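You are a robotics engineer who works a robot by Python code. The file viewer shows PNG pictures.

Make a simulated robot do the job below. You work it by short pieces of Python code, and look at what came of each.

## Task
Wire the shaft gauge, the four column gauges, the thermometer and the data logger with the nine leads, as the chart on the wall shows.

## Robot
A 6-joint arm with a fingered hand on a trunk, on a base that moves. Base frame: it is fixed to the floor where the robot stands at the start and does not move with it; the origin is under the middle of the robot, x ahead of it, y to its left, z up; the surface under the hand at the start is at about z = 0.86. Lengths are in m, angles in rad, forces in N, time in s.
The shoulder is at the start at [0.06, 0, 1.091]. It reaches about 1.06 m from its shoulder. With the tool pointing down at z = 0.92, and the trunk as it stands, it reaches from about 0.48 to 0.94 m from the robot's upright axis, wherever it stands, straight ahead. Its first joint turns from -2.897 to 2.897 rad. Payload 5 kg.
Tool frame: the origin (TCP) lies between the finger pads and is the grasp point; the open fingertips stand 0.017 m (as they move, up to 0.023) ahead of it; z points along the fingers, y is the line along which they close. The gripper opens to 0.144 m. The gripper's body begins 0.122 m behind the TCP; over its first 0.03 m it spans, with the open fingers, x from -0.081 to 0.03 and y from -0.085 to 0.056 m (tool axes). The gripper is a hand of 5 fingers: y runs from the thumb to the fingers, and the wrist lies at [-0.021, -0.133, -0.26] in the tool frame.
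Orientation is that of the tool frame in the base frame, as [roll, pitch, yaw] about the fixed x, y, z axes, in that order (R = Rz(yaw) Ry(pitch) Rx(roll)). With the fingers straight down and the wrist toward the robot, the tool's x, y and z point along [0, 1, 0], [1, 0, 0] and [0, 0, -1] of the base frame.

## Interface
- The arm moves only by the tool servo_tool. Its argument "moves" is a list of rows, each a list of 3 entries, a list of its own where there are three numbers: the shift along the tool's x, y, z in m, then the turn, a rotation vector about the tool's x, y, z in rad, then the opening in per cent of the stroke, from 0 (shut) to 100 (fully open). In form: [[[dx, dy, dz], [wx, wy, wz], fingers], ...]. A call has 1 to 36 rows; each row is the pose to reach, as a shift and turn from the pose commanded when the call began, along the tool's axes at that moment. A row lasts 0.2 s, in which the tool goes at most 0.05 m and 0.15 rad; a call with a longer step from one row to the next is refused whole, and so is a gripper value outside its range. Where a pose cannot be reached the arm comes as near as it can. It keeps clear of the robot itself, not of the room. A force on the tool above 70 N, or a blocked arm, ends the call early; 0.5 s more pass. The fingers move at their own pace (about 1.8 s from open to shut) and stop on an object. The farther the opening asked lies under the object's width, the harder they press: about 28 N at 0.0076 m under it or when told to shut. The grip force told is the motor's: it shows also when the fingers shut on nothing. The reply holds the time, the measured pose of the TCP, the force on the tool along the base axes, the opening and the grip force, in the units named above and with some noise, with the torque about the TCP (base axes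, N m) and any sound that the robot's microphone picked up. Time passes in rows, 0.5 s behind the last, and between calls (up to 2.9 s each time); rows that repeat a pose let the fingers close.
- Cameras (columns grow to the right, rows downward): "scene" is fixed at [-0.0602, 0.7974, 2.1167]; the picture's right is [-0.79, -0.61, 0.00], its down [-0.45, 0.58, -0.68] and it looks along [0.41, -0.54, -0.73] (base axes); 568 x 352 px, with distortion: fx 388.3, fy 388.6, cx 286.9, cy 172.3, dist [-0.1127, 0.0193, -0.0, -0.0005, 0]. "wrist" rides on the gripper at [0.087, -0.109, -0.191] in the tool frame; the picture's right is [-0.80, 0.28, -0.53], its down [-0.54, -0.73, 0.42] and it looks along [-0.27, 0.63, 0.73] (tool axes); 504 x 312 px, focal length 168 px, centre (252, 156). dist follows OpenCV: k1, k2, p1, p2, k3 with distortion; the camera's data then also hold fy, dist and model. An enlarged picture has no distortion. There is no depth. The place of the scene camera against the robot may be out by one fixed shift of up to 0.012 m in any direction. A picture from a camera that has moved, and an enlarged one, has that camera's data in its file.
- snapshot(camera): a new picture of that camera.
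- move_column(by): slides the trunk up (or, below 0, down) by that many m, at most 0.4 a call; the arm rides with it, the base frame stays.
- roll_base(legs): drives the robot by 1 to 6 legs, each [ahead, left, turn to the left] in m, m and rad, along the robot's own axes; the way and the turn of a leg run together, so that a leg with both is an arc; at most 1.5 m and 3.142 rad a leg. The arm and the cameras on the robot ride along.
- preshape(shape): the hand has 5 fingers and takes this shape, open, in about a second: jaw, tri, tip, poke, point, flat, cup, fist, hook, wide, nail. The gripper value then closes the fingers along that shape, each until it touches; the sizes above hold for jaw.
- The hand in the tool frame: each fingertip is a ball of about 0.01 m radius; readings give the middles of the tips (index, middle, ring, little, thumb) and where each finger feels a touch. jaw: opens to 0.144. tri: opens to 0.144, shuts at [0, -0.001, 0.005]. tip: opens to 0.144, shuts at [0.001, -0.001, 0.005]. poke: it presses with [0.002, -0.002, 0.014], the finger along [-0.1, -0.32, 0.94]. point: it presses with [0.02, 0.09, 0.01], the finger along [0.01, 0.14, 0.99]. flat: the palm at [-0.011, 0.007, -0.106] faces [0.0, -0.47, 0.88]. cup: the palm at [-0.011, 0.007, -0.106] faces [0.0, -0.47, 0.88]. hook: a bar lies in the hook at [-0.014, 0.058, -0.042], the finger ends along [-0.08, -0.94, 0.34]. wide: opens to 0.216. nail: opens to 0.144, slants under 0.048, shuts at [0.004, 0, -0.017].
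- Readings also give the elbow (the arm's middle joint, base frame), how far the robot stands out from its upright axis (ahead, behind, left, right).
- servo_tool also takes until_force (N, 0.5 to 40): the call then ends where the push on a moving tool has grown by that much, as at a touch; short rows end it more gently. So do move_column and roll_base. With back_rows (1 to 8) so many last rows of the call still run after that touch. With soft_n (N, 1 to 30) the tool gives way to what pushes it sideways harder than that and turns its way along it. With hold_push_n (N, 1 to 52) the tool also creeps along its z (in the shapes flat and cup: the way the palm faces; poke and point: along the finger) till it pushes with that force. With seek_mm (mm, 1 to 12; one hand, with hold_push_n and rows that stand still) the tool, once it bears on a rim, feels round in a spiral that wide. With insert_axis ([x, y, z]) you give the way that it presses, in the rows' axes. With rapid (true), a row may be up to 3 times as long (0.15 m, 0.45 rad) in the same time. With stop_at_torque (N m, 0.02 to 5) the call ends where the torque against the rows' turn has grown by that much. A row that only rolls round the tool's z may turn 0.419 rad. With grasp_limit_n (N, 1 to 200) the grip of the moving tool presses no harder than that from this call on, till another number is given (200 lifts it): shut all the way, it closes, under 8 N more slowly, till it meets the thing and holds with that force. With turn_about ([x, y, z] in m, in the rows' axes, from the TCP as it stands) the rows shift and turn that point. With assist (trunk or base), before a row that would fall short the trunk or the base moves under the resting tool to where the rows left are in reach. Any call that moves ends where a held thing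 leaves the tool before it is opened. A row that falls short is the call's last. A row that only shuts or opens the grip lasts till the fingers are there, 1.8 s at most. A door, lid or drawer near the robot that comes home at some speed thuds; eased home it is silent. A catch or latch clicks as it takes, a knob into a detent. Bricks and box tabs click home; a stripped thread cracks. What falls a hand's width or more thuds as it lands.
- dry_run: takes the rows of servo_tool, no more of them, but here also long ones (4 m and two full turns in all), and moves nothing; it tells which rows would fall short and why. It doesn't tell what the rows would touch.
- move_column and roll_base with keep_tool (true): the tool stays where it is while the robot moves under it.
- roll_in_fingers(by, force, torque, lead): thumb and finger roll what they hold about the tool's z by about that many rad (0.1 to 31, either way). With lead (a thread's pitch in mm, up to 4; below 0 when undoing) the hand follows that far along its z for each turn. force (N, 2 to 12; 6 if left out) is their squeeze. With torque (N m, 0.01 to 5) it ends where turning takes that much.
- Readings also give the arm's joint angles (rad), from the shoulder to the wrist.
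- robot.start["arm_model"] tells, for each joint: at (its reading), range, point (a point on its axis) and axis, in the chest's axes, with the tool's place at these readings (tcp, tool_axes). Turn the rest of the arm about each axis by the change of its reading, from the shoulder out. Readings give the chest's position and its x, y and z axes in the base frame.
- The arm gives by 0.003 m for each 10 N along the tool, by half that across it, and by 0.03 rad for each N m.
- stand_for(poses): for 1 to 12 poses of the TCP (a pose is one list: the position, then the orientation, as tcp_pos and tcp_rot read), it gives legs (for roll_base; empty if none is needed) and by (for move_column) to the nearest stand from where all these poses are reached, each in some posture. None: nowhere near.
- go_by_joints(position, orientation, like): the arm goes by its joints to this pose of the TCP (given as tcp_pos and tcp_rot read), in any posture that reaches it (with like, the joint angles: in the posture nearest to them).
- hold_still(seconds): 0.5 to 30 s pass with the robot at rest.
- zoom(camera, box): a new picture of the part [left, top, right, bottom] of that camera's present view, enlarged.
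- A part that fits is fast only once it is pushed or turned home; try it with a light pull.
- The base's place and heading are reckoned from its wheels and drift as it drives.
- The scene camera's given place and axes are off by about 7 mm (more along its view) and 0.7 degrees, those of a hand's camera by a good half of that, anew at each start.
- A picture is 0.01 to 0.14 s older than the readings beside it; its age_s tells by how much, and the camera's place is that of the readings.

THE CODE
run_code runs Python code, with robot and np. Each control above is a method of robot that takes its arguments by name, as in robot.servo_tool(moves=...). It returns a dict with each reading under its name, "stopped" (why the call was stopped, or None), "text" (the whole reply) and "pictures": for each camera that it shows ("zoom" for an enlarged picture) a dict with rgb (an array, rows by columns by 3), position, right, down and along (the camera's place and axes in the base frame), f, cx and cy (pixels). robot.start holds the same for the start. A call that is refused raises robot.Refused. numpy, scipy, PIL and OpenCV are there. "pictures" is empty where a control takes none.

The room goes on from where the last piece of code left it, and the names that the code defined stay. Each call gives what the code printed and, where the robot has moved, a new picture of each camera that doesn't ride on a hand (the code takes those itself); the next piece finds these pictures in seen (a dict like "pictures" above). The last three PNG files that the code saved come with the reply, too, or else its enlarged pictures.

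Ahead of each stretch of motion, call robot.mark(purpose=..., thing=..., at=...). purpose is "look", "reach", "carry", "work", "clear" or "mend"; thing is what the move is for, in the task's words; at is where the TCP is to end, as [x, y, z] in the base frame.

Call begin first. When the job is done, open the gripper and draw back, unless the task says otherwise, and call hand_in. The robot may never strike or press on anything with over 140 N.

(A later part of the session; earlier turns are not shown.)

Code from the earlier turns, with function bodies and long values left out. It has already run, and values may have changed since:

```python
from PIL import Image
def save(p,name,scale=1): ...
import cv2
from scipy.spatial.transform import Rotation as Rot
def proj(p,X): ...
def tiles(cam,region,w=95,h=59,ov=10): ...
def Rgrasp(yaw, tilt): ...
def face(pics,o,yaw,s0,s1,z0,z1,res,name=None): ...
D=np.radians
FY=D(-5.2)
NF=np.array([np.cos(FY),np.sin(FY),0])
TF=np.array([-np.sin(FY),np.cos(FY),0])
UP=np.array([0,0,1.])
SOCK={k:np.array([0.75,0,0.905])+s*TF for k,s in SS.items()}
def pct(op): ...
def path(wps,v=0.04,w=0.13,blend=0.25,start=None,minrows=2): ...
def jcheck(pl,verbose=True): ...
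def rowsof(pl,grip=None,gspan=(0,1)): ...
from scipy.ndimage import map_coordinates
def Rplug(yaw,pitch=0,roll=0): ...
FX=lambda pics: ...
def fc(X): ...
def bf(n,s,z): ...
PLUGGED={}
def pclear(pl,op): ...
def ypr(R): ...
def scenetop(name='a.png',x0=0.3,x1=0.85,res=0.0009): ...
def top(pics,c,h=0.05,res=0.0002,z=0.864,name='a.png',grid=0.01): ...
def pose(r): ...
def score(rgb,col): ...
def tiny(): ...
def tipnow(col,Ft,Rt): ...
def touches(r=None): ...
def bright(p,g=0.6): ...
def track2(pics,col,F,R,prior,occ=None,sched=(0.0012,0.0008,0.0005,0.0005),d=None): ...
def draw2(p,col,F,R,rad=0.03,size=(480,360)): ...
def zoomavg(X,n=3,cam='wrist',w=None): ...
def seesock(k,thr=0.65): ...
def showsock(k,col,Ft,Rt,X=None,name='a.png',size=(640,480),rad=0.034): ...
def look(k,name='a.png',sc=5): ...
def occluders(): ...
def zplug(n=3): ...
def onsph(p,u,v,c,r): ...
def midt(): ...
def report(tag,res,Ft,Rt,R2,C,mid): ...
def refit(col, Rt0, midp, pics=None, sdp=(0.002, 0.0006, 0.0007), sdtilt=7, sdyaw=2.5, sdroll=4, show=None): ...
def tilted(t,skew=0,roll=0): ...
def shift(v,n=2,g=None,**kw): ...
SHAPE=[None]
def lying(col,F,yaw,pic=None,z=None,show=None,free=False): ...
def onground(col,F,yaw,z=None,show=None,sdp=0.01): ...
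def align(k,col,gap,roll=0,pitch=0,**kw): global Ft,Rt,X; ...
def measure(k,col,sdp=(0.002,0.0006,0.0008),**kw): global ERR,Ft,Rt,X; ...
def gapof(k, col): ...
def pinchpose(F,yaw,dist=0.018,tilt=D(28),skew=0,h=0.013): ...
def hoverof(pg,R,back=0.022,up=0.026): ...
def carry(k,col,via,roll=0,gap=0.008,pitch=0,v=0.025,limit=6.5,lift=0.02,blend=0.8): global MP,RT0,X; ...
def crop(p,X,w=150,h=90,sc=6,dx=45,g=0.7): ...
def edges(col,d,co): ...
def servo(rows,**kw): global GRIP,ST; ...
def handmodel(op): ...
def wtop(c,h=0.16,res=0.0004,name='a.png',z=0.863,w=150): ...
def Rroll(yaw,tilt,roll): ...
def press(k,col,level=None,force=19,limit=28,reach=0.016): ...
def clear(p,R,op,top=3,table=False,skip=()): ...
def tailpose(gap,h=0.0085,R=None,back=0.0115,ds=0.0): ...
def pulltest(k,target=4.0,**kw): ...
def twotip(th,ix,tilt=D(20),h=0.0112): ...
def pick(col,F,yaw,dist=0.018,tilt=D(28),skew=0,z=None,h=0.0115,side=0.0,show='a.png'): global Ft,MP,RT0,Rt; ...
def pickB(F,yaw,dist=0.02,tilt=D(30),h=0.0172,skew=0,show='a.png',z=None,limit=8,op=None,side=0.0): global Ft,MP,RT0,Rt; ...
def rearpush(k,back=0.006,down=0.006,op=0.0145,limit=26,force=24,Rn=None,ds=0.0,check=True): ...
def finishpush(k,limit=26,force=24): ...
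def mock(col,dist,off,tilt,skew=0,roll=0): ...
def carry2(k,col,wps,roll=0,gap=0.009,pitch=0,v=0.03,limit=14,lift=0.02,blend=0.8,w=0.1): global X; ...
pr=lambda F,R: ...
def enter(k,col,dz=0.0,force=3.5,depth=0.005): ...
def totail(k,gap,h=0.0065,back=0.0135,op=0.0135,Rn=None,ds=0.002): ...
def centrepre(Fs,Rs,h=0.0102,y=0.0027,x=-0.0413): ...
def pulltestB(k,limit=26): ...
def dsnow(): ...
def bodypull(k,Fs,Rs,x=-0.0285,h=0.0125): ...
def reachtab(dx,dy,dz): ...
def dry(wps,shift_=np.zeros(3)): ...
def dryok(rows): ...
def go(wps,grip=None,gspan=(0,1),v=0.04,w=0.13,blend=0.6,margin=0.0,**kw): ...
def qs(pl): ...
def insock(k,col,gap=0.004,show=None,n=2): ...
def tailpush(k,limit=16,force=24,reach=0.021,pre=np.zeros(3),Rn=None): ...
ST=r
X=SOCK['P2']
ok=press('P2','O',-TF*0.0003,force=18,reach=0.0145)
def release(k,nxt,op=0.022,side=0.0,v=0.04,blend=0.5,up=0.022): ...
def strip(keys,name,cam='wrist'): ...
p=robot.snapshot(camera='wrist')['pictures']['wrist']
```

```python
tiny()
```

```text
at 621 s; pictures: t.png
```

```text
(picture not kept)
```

```python
def plategap(k,col,p=None,draw=False):
    X0=SOCK[k]; p=p or zoomavg(X0-NF*0.012,4); R0=Rplug(FY); res=[]
    def pr(F,R):
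        c=fc(F+R[:,0]*0.003)-fc(X0); e=Rot.from_matrix(R0.T@R).as_rotvec()
        return np.r_[(c[1]+0.001)/0.002,(c[2])/0.0001,e[0]/D(2 if col=='B' else 0.3),(e[1]+D(2))/D(2),e[2]/D(3)]
    for g in (-0.003,-0.0015,0,0.0015,0.003):
        res.append(track2([p],col,X0-NF*g-TF*0.001,Rplug(FY,D(2)),pr,occluders(),sched=(0.0015,0.001,0.0007,0.0005)))
    F,R,sc,nn,C=sorted(res,key=lambda r:r[2])[0]
    # plate: bright rectangle; match its outline on the side not hidden by the plug
    g=cv2.GaussianBlur(np.asarray(p['rgb'],np.float32).mean(2),(0,0),0.5); best=[]
    val=lambda Q:map_coordinates(g,[proj(p,Q)[:,1]-0.5,proj(p,Q)[:,0]-0.5],order=1,mode='nearest')
    s0=fc(F)[1]-fc(X0)[1]
    for dn in np.arange(-0.005,0.005,0.0001):
        Xc=X0-NF*dn+TF*s0; a=np.linspace(-0.009,0.009,13)[:,None]; top_=Xc+TF*a+UP*0.0093
        a2=np.linspace(0.005,0.0098,5)[:,None]; bot=Xc+TF*a2-UP*0.0093
        e=0.00035; t=(val(top_-NF*e)-val(top_+NF*e)).mean(); b=(val(bot+NF*e)-val(bot-NF*e)).mean()
        best.append((t+b,dn,t,b))
    _,dn,t,b=max(best); gap=(fc(F)[0]-fc(X0)[0])-dn
    print('%s gap %.1f mm (plug %.1f plate %.1f; contrast %.0f %.0f; fit %d) ypr %s'%(k,gap*1000,(fc(F)[0]-fc(X0)[0])*1000,dn*1000,t,b,sc,ypr(R)))
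    im=draw2(p,col,F,R,rad=0.03,size=(320,240)); return gap,im
ims=[plategap(k,PLUGGED[k])[1] for k in ['P1','P2','P3','P4','AI','AO','BI','BO','CI']]
Image.fromarray(np.vstack([np.hstack(ims[i:i+3]) for i in (0,3,6)])).save('a.png')
```

```text
P1 gap 0.6 mm (plug 0.8 plate 0.2; contrast 49 47; fit -39) ypr [-5.8  4.9  0. ]
P2 gap -0.1 mm (plug 0.1 plate 0.2; contrast 45 46; fit -42) ypr [-4.   1.7 -0. ]
P3 gap 0.5 mm (plug 0.5 plate 0.0; contrast 42 41; fit -37) ypr [-2.9  2.7 -0. ]
P4 gap 0.4 mm (plug 0.3 plate -0.1; contrast 40 39; fit -42) ypr [-3.   2.1 -0. ]
AI gap 0.9 mm (plug 0.8 plate -0.1; contrast 39 37; fit -39) ypr [-3.1  4.6 -0.1]
AO gap 0.4 mm (plug 0.1 plate -0.3; contrast 41 39; fit -36) ypr [-4.  -0.4  4.5]
BI gap -1.2 mm (plug -1.6 plate -0.4; contrast 32 26; fit -42) ypr [-5.4  1.6  0. ]
BO gap 0.2 mm (plug -0.3 plate -0.5; contrast 30 18; fit -41) ypr [-3.2  1.7  3.3]
CI gap -0.0 mm (plug -0.5 plate -0.5; contrast 25 18; fit -30) ypr [-4.2  2.4 -0. ]
at 621 s; pictures: a.png
```

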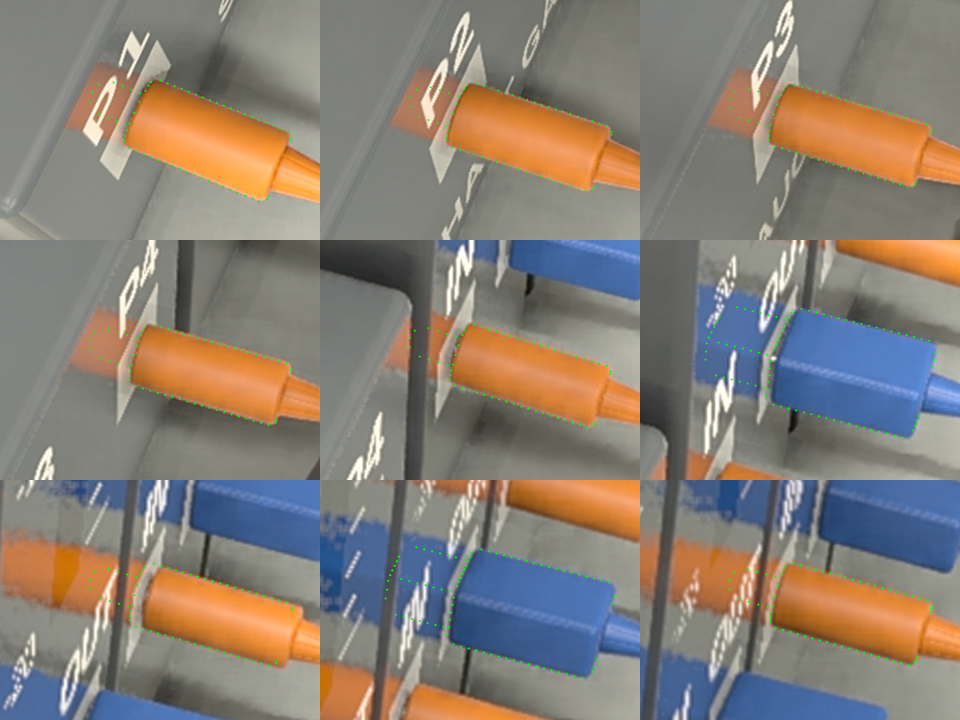

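```python
tgt=bf(0.20,0.16,1.04); Rf=Rgrasp(D(-22),D(25))
robot.mark(purpose='clear',thing='the wired instruments',at=list(tgt))
SHAPE[0]=None
r=go([(bf(0.11,0.31,1.0),Rgrasp(D(-12),D(27))),(tgt,Rf)],grip=100.0,gspan=(0.25,1.0),v=0.035,margin=0.01)
S=scenetop('a.png',x0=0.28,x1=0.86)
strip(list(SOCK.keys())[9:],'b.png')
pics=FX(tiles('scene',[130,110,320,260],w=94,h=58))
try:
    face(pics,SOCK['P1']*[1,1,0]-TF*0.462,FY,-0.40,0.50,0.86,1.16,0.0007,'c.png')
except Exception as e: print(e)
```

```text
t 623.9 tcp [0.5659 0.1773 1.0404] F [0.4, 0.7, 1.1] op 0.0981 gf 0.1 stops so far: 1
at 625 s; pictures: scene, a.png, b.png, c.png
```

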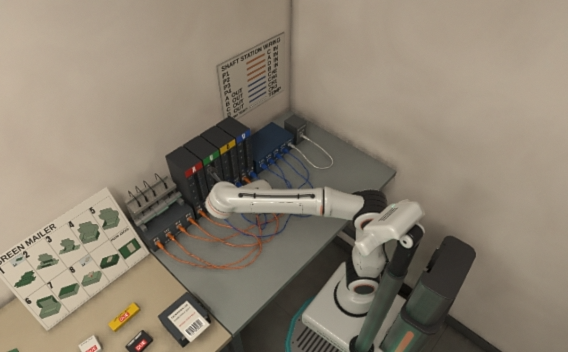

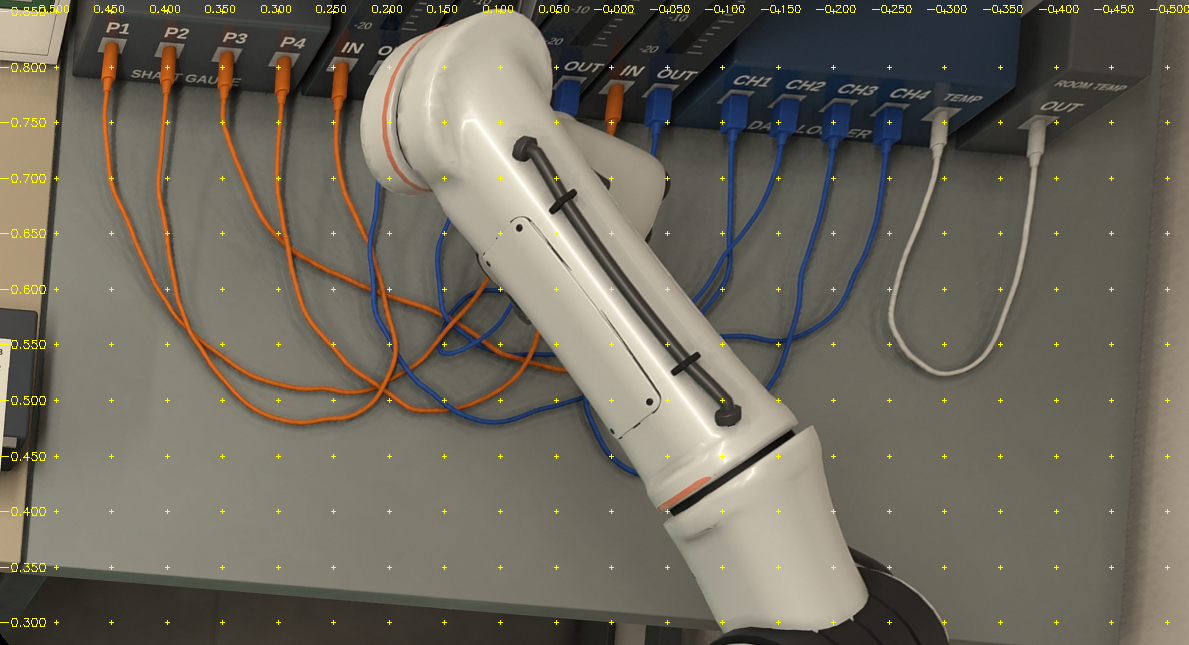

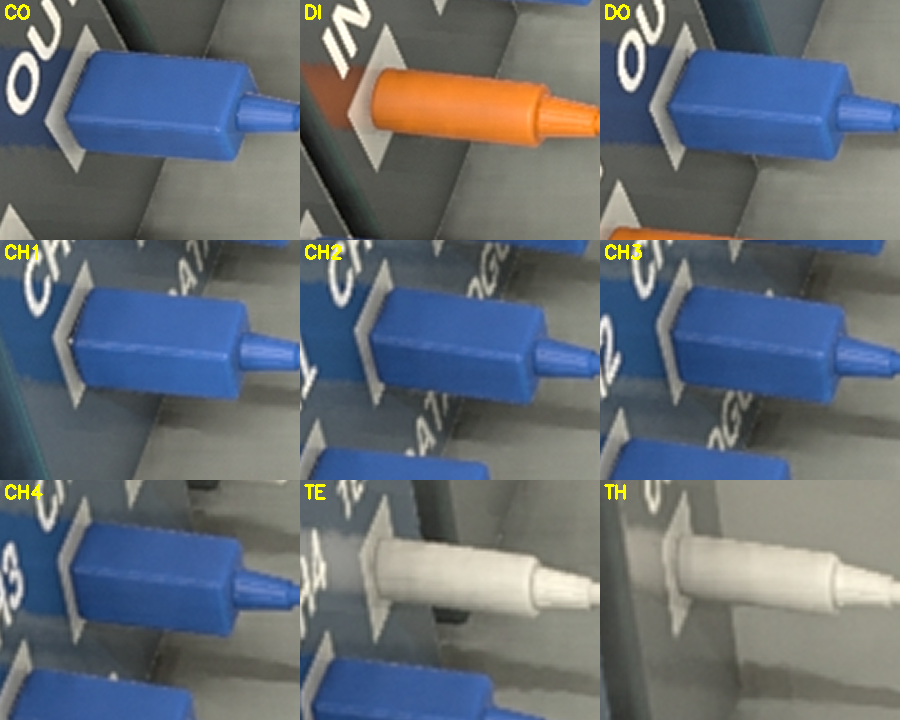

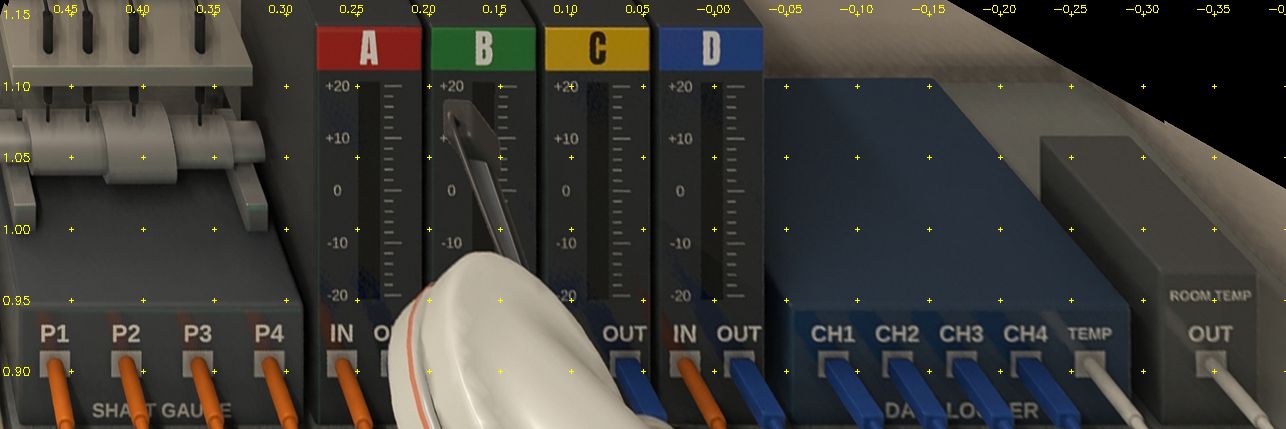

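```python
p=robot.zoom(camera='scene',box=[205,25,305,125])['pictures']['zoom']; save(p,'a.png',2)
wtop([0.62,0.02],h=0.2,res=0.0004,name='b.png',w=130)
print(ST['opening'],ST['tcp_pos'],ST['text'][-40:])
```

```text
0.0981 [0.5656, 0.1776, 1.0407] , [0.0005, 0.0009, 1.0]]
stops so far: 1
at 625 s; pictures: a.png, b.png
```

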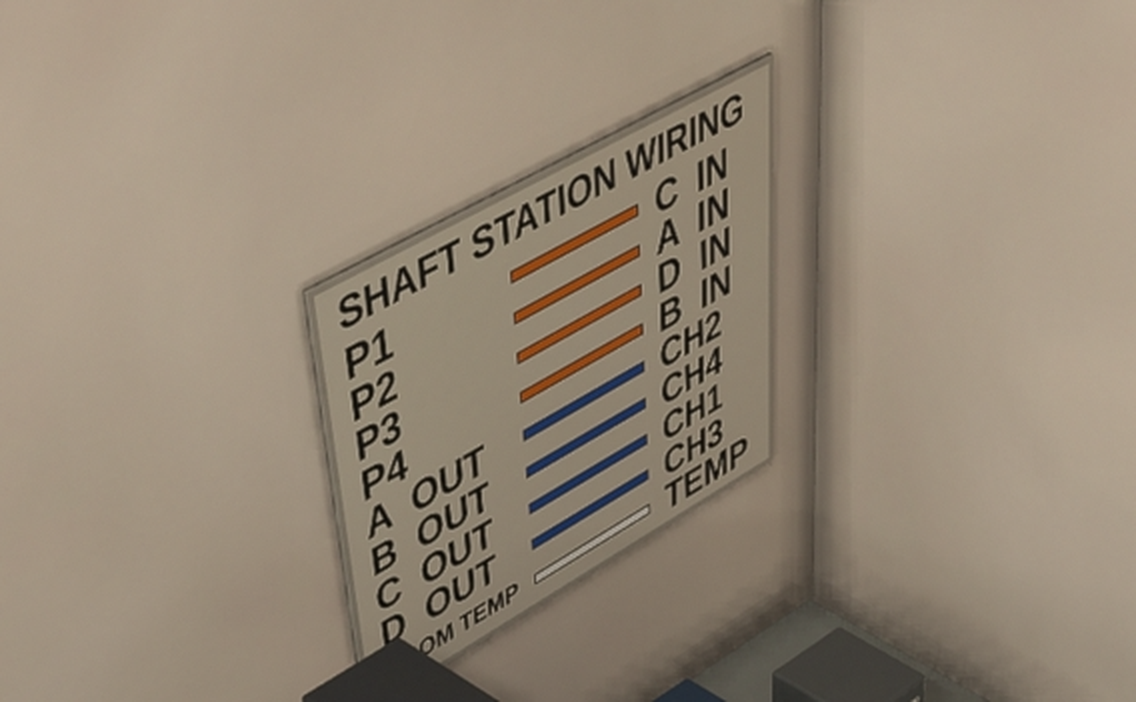

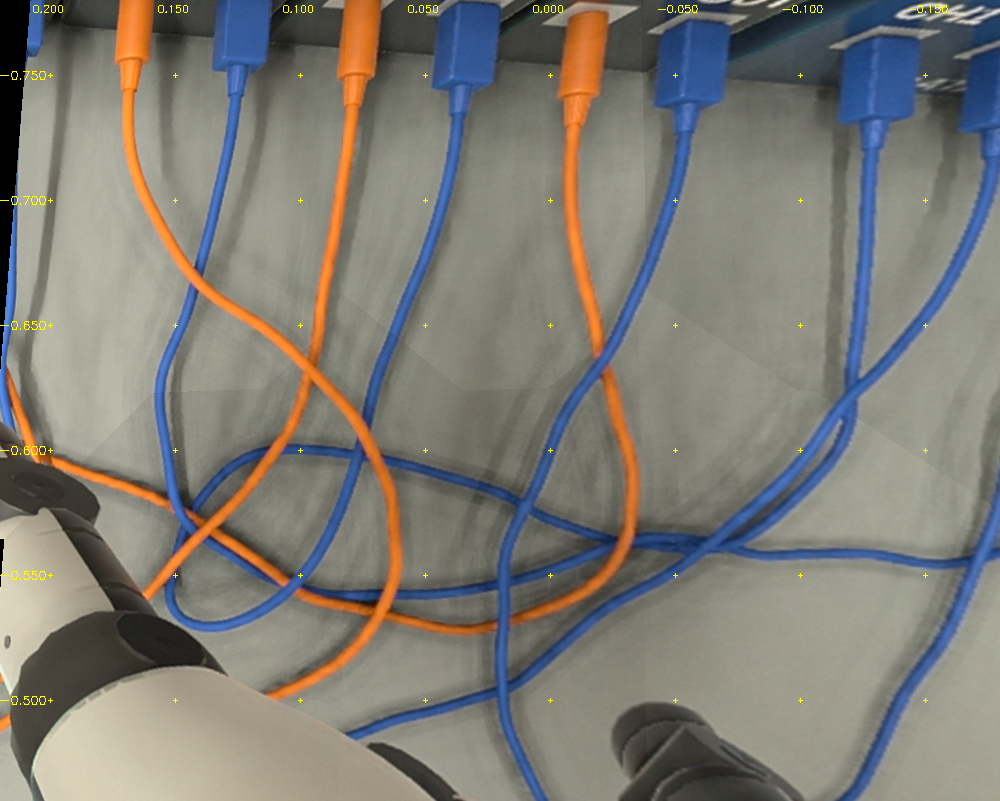

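```python
p=zoomavg(np.array([0.564,-0.05,0.864]),5); 
top([bright(p,0.8)],[0.565,-0.05],h=0.05,res=0.00011,z=0.863,name='a.png',grid=0.02)
```

```text
at 625 s; pictures: a.png
```

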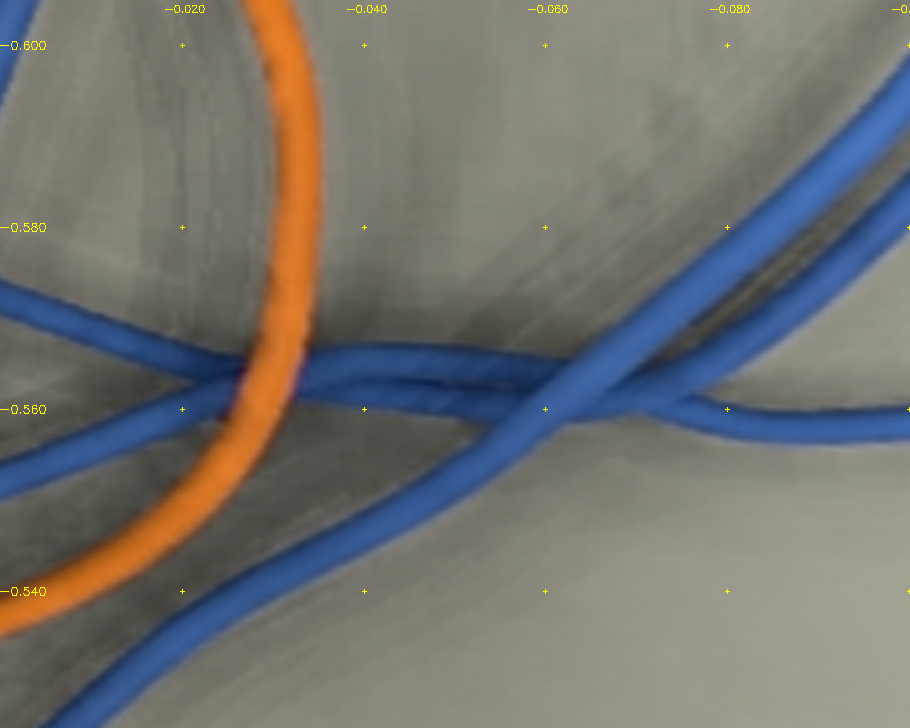

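Request:
hand_in()

```text
Handed in.
```

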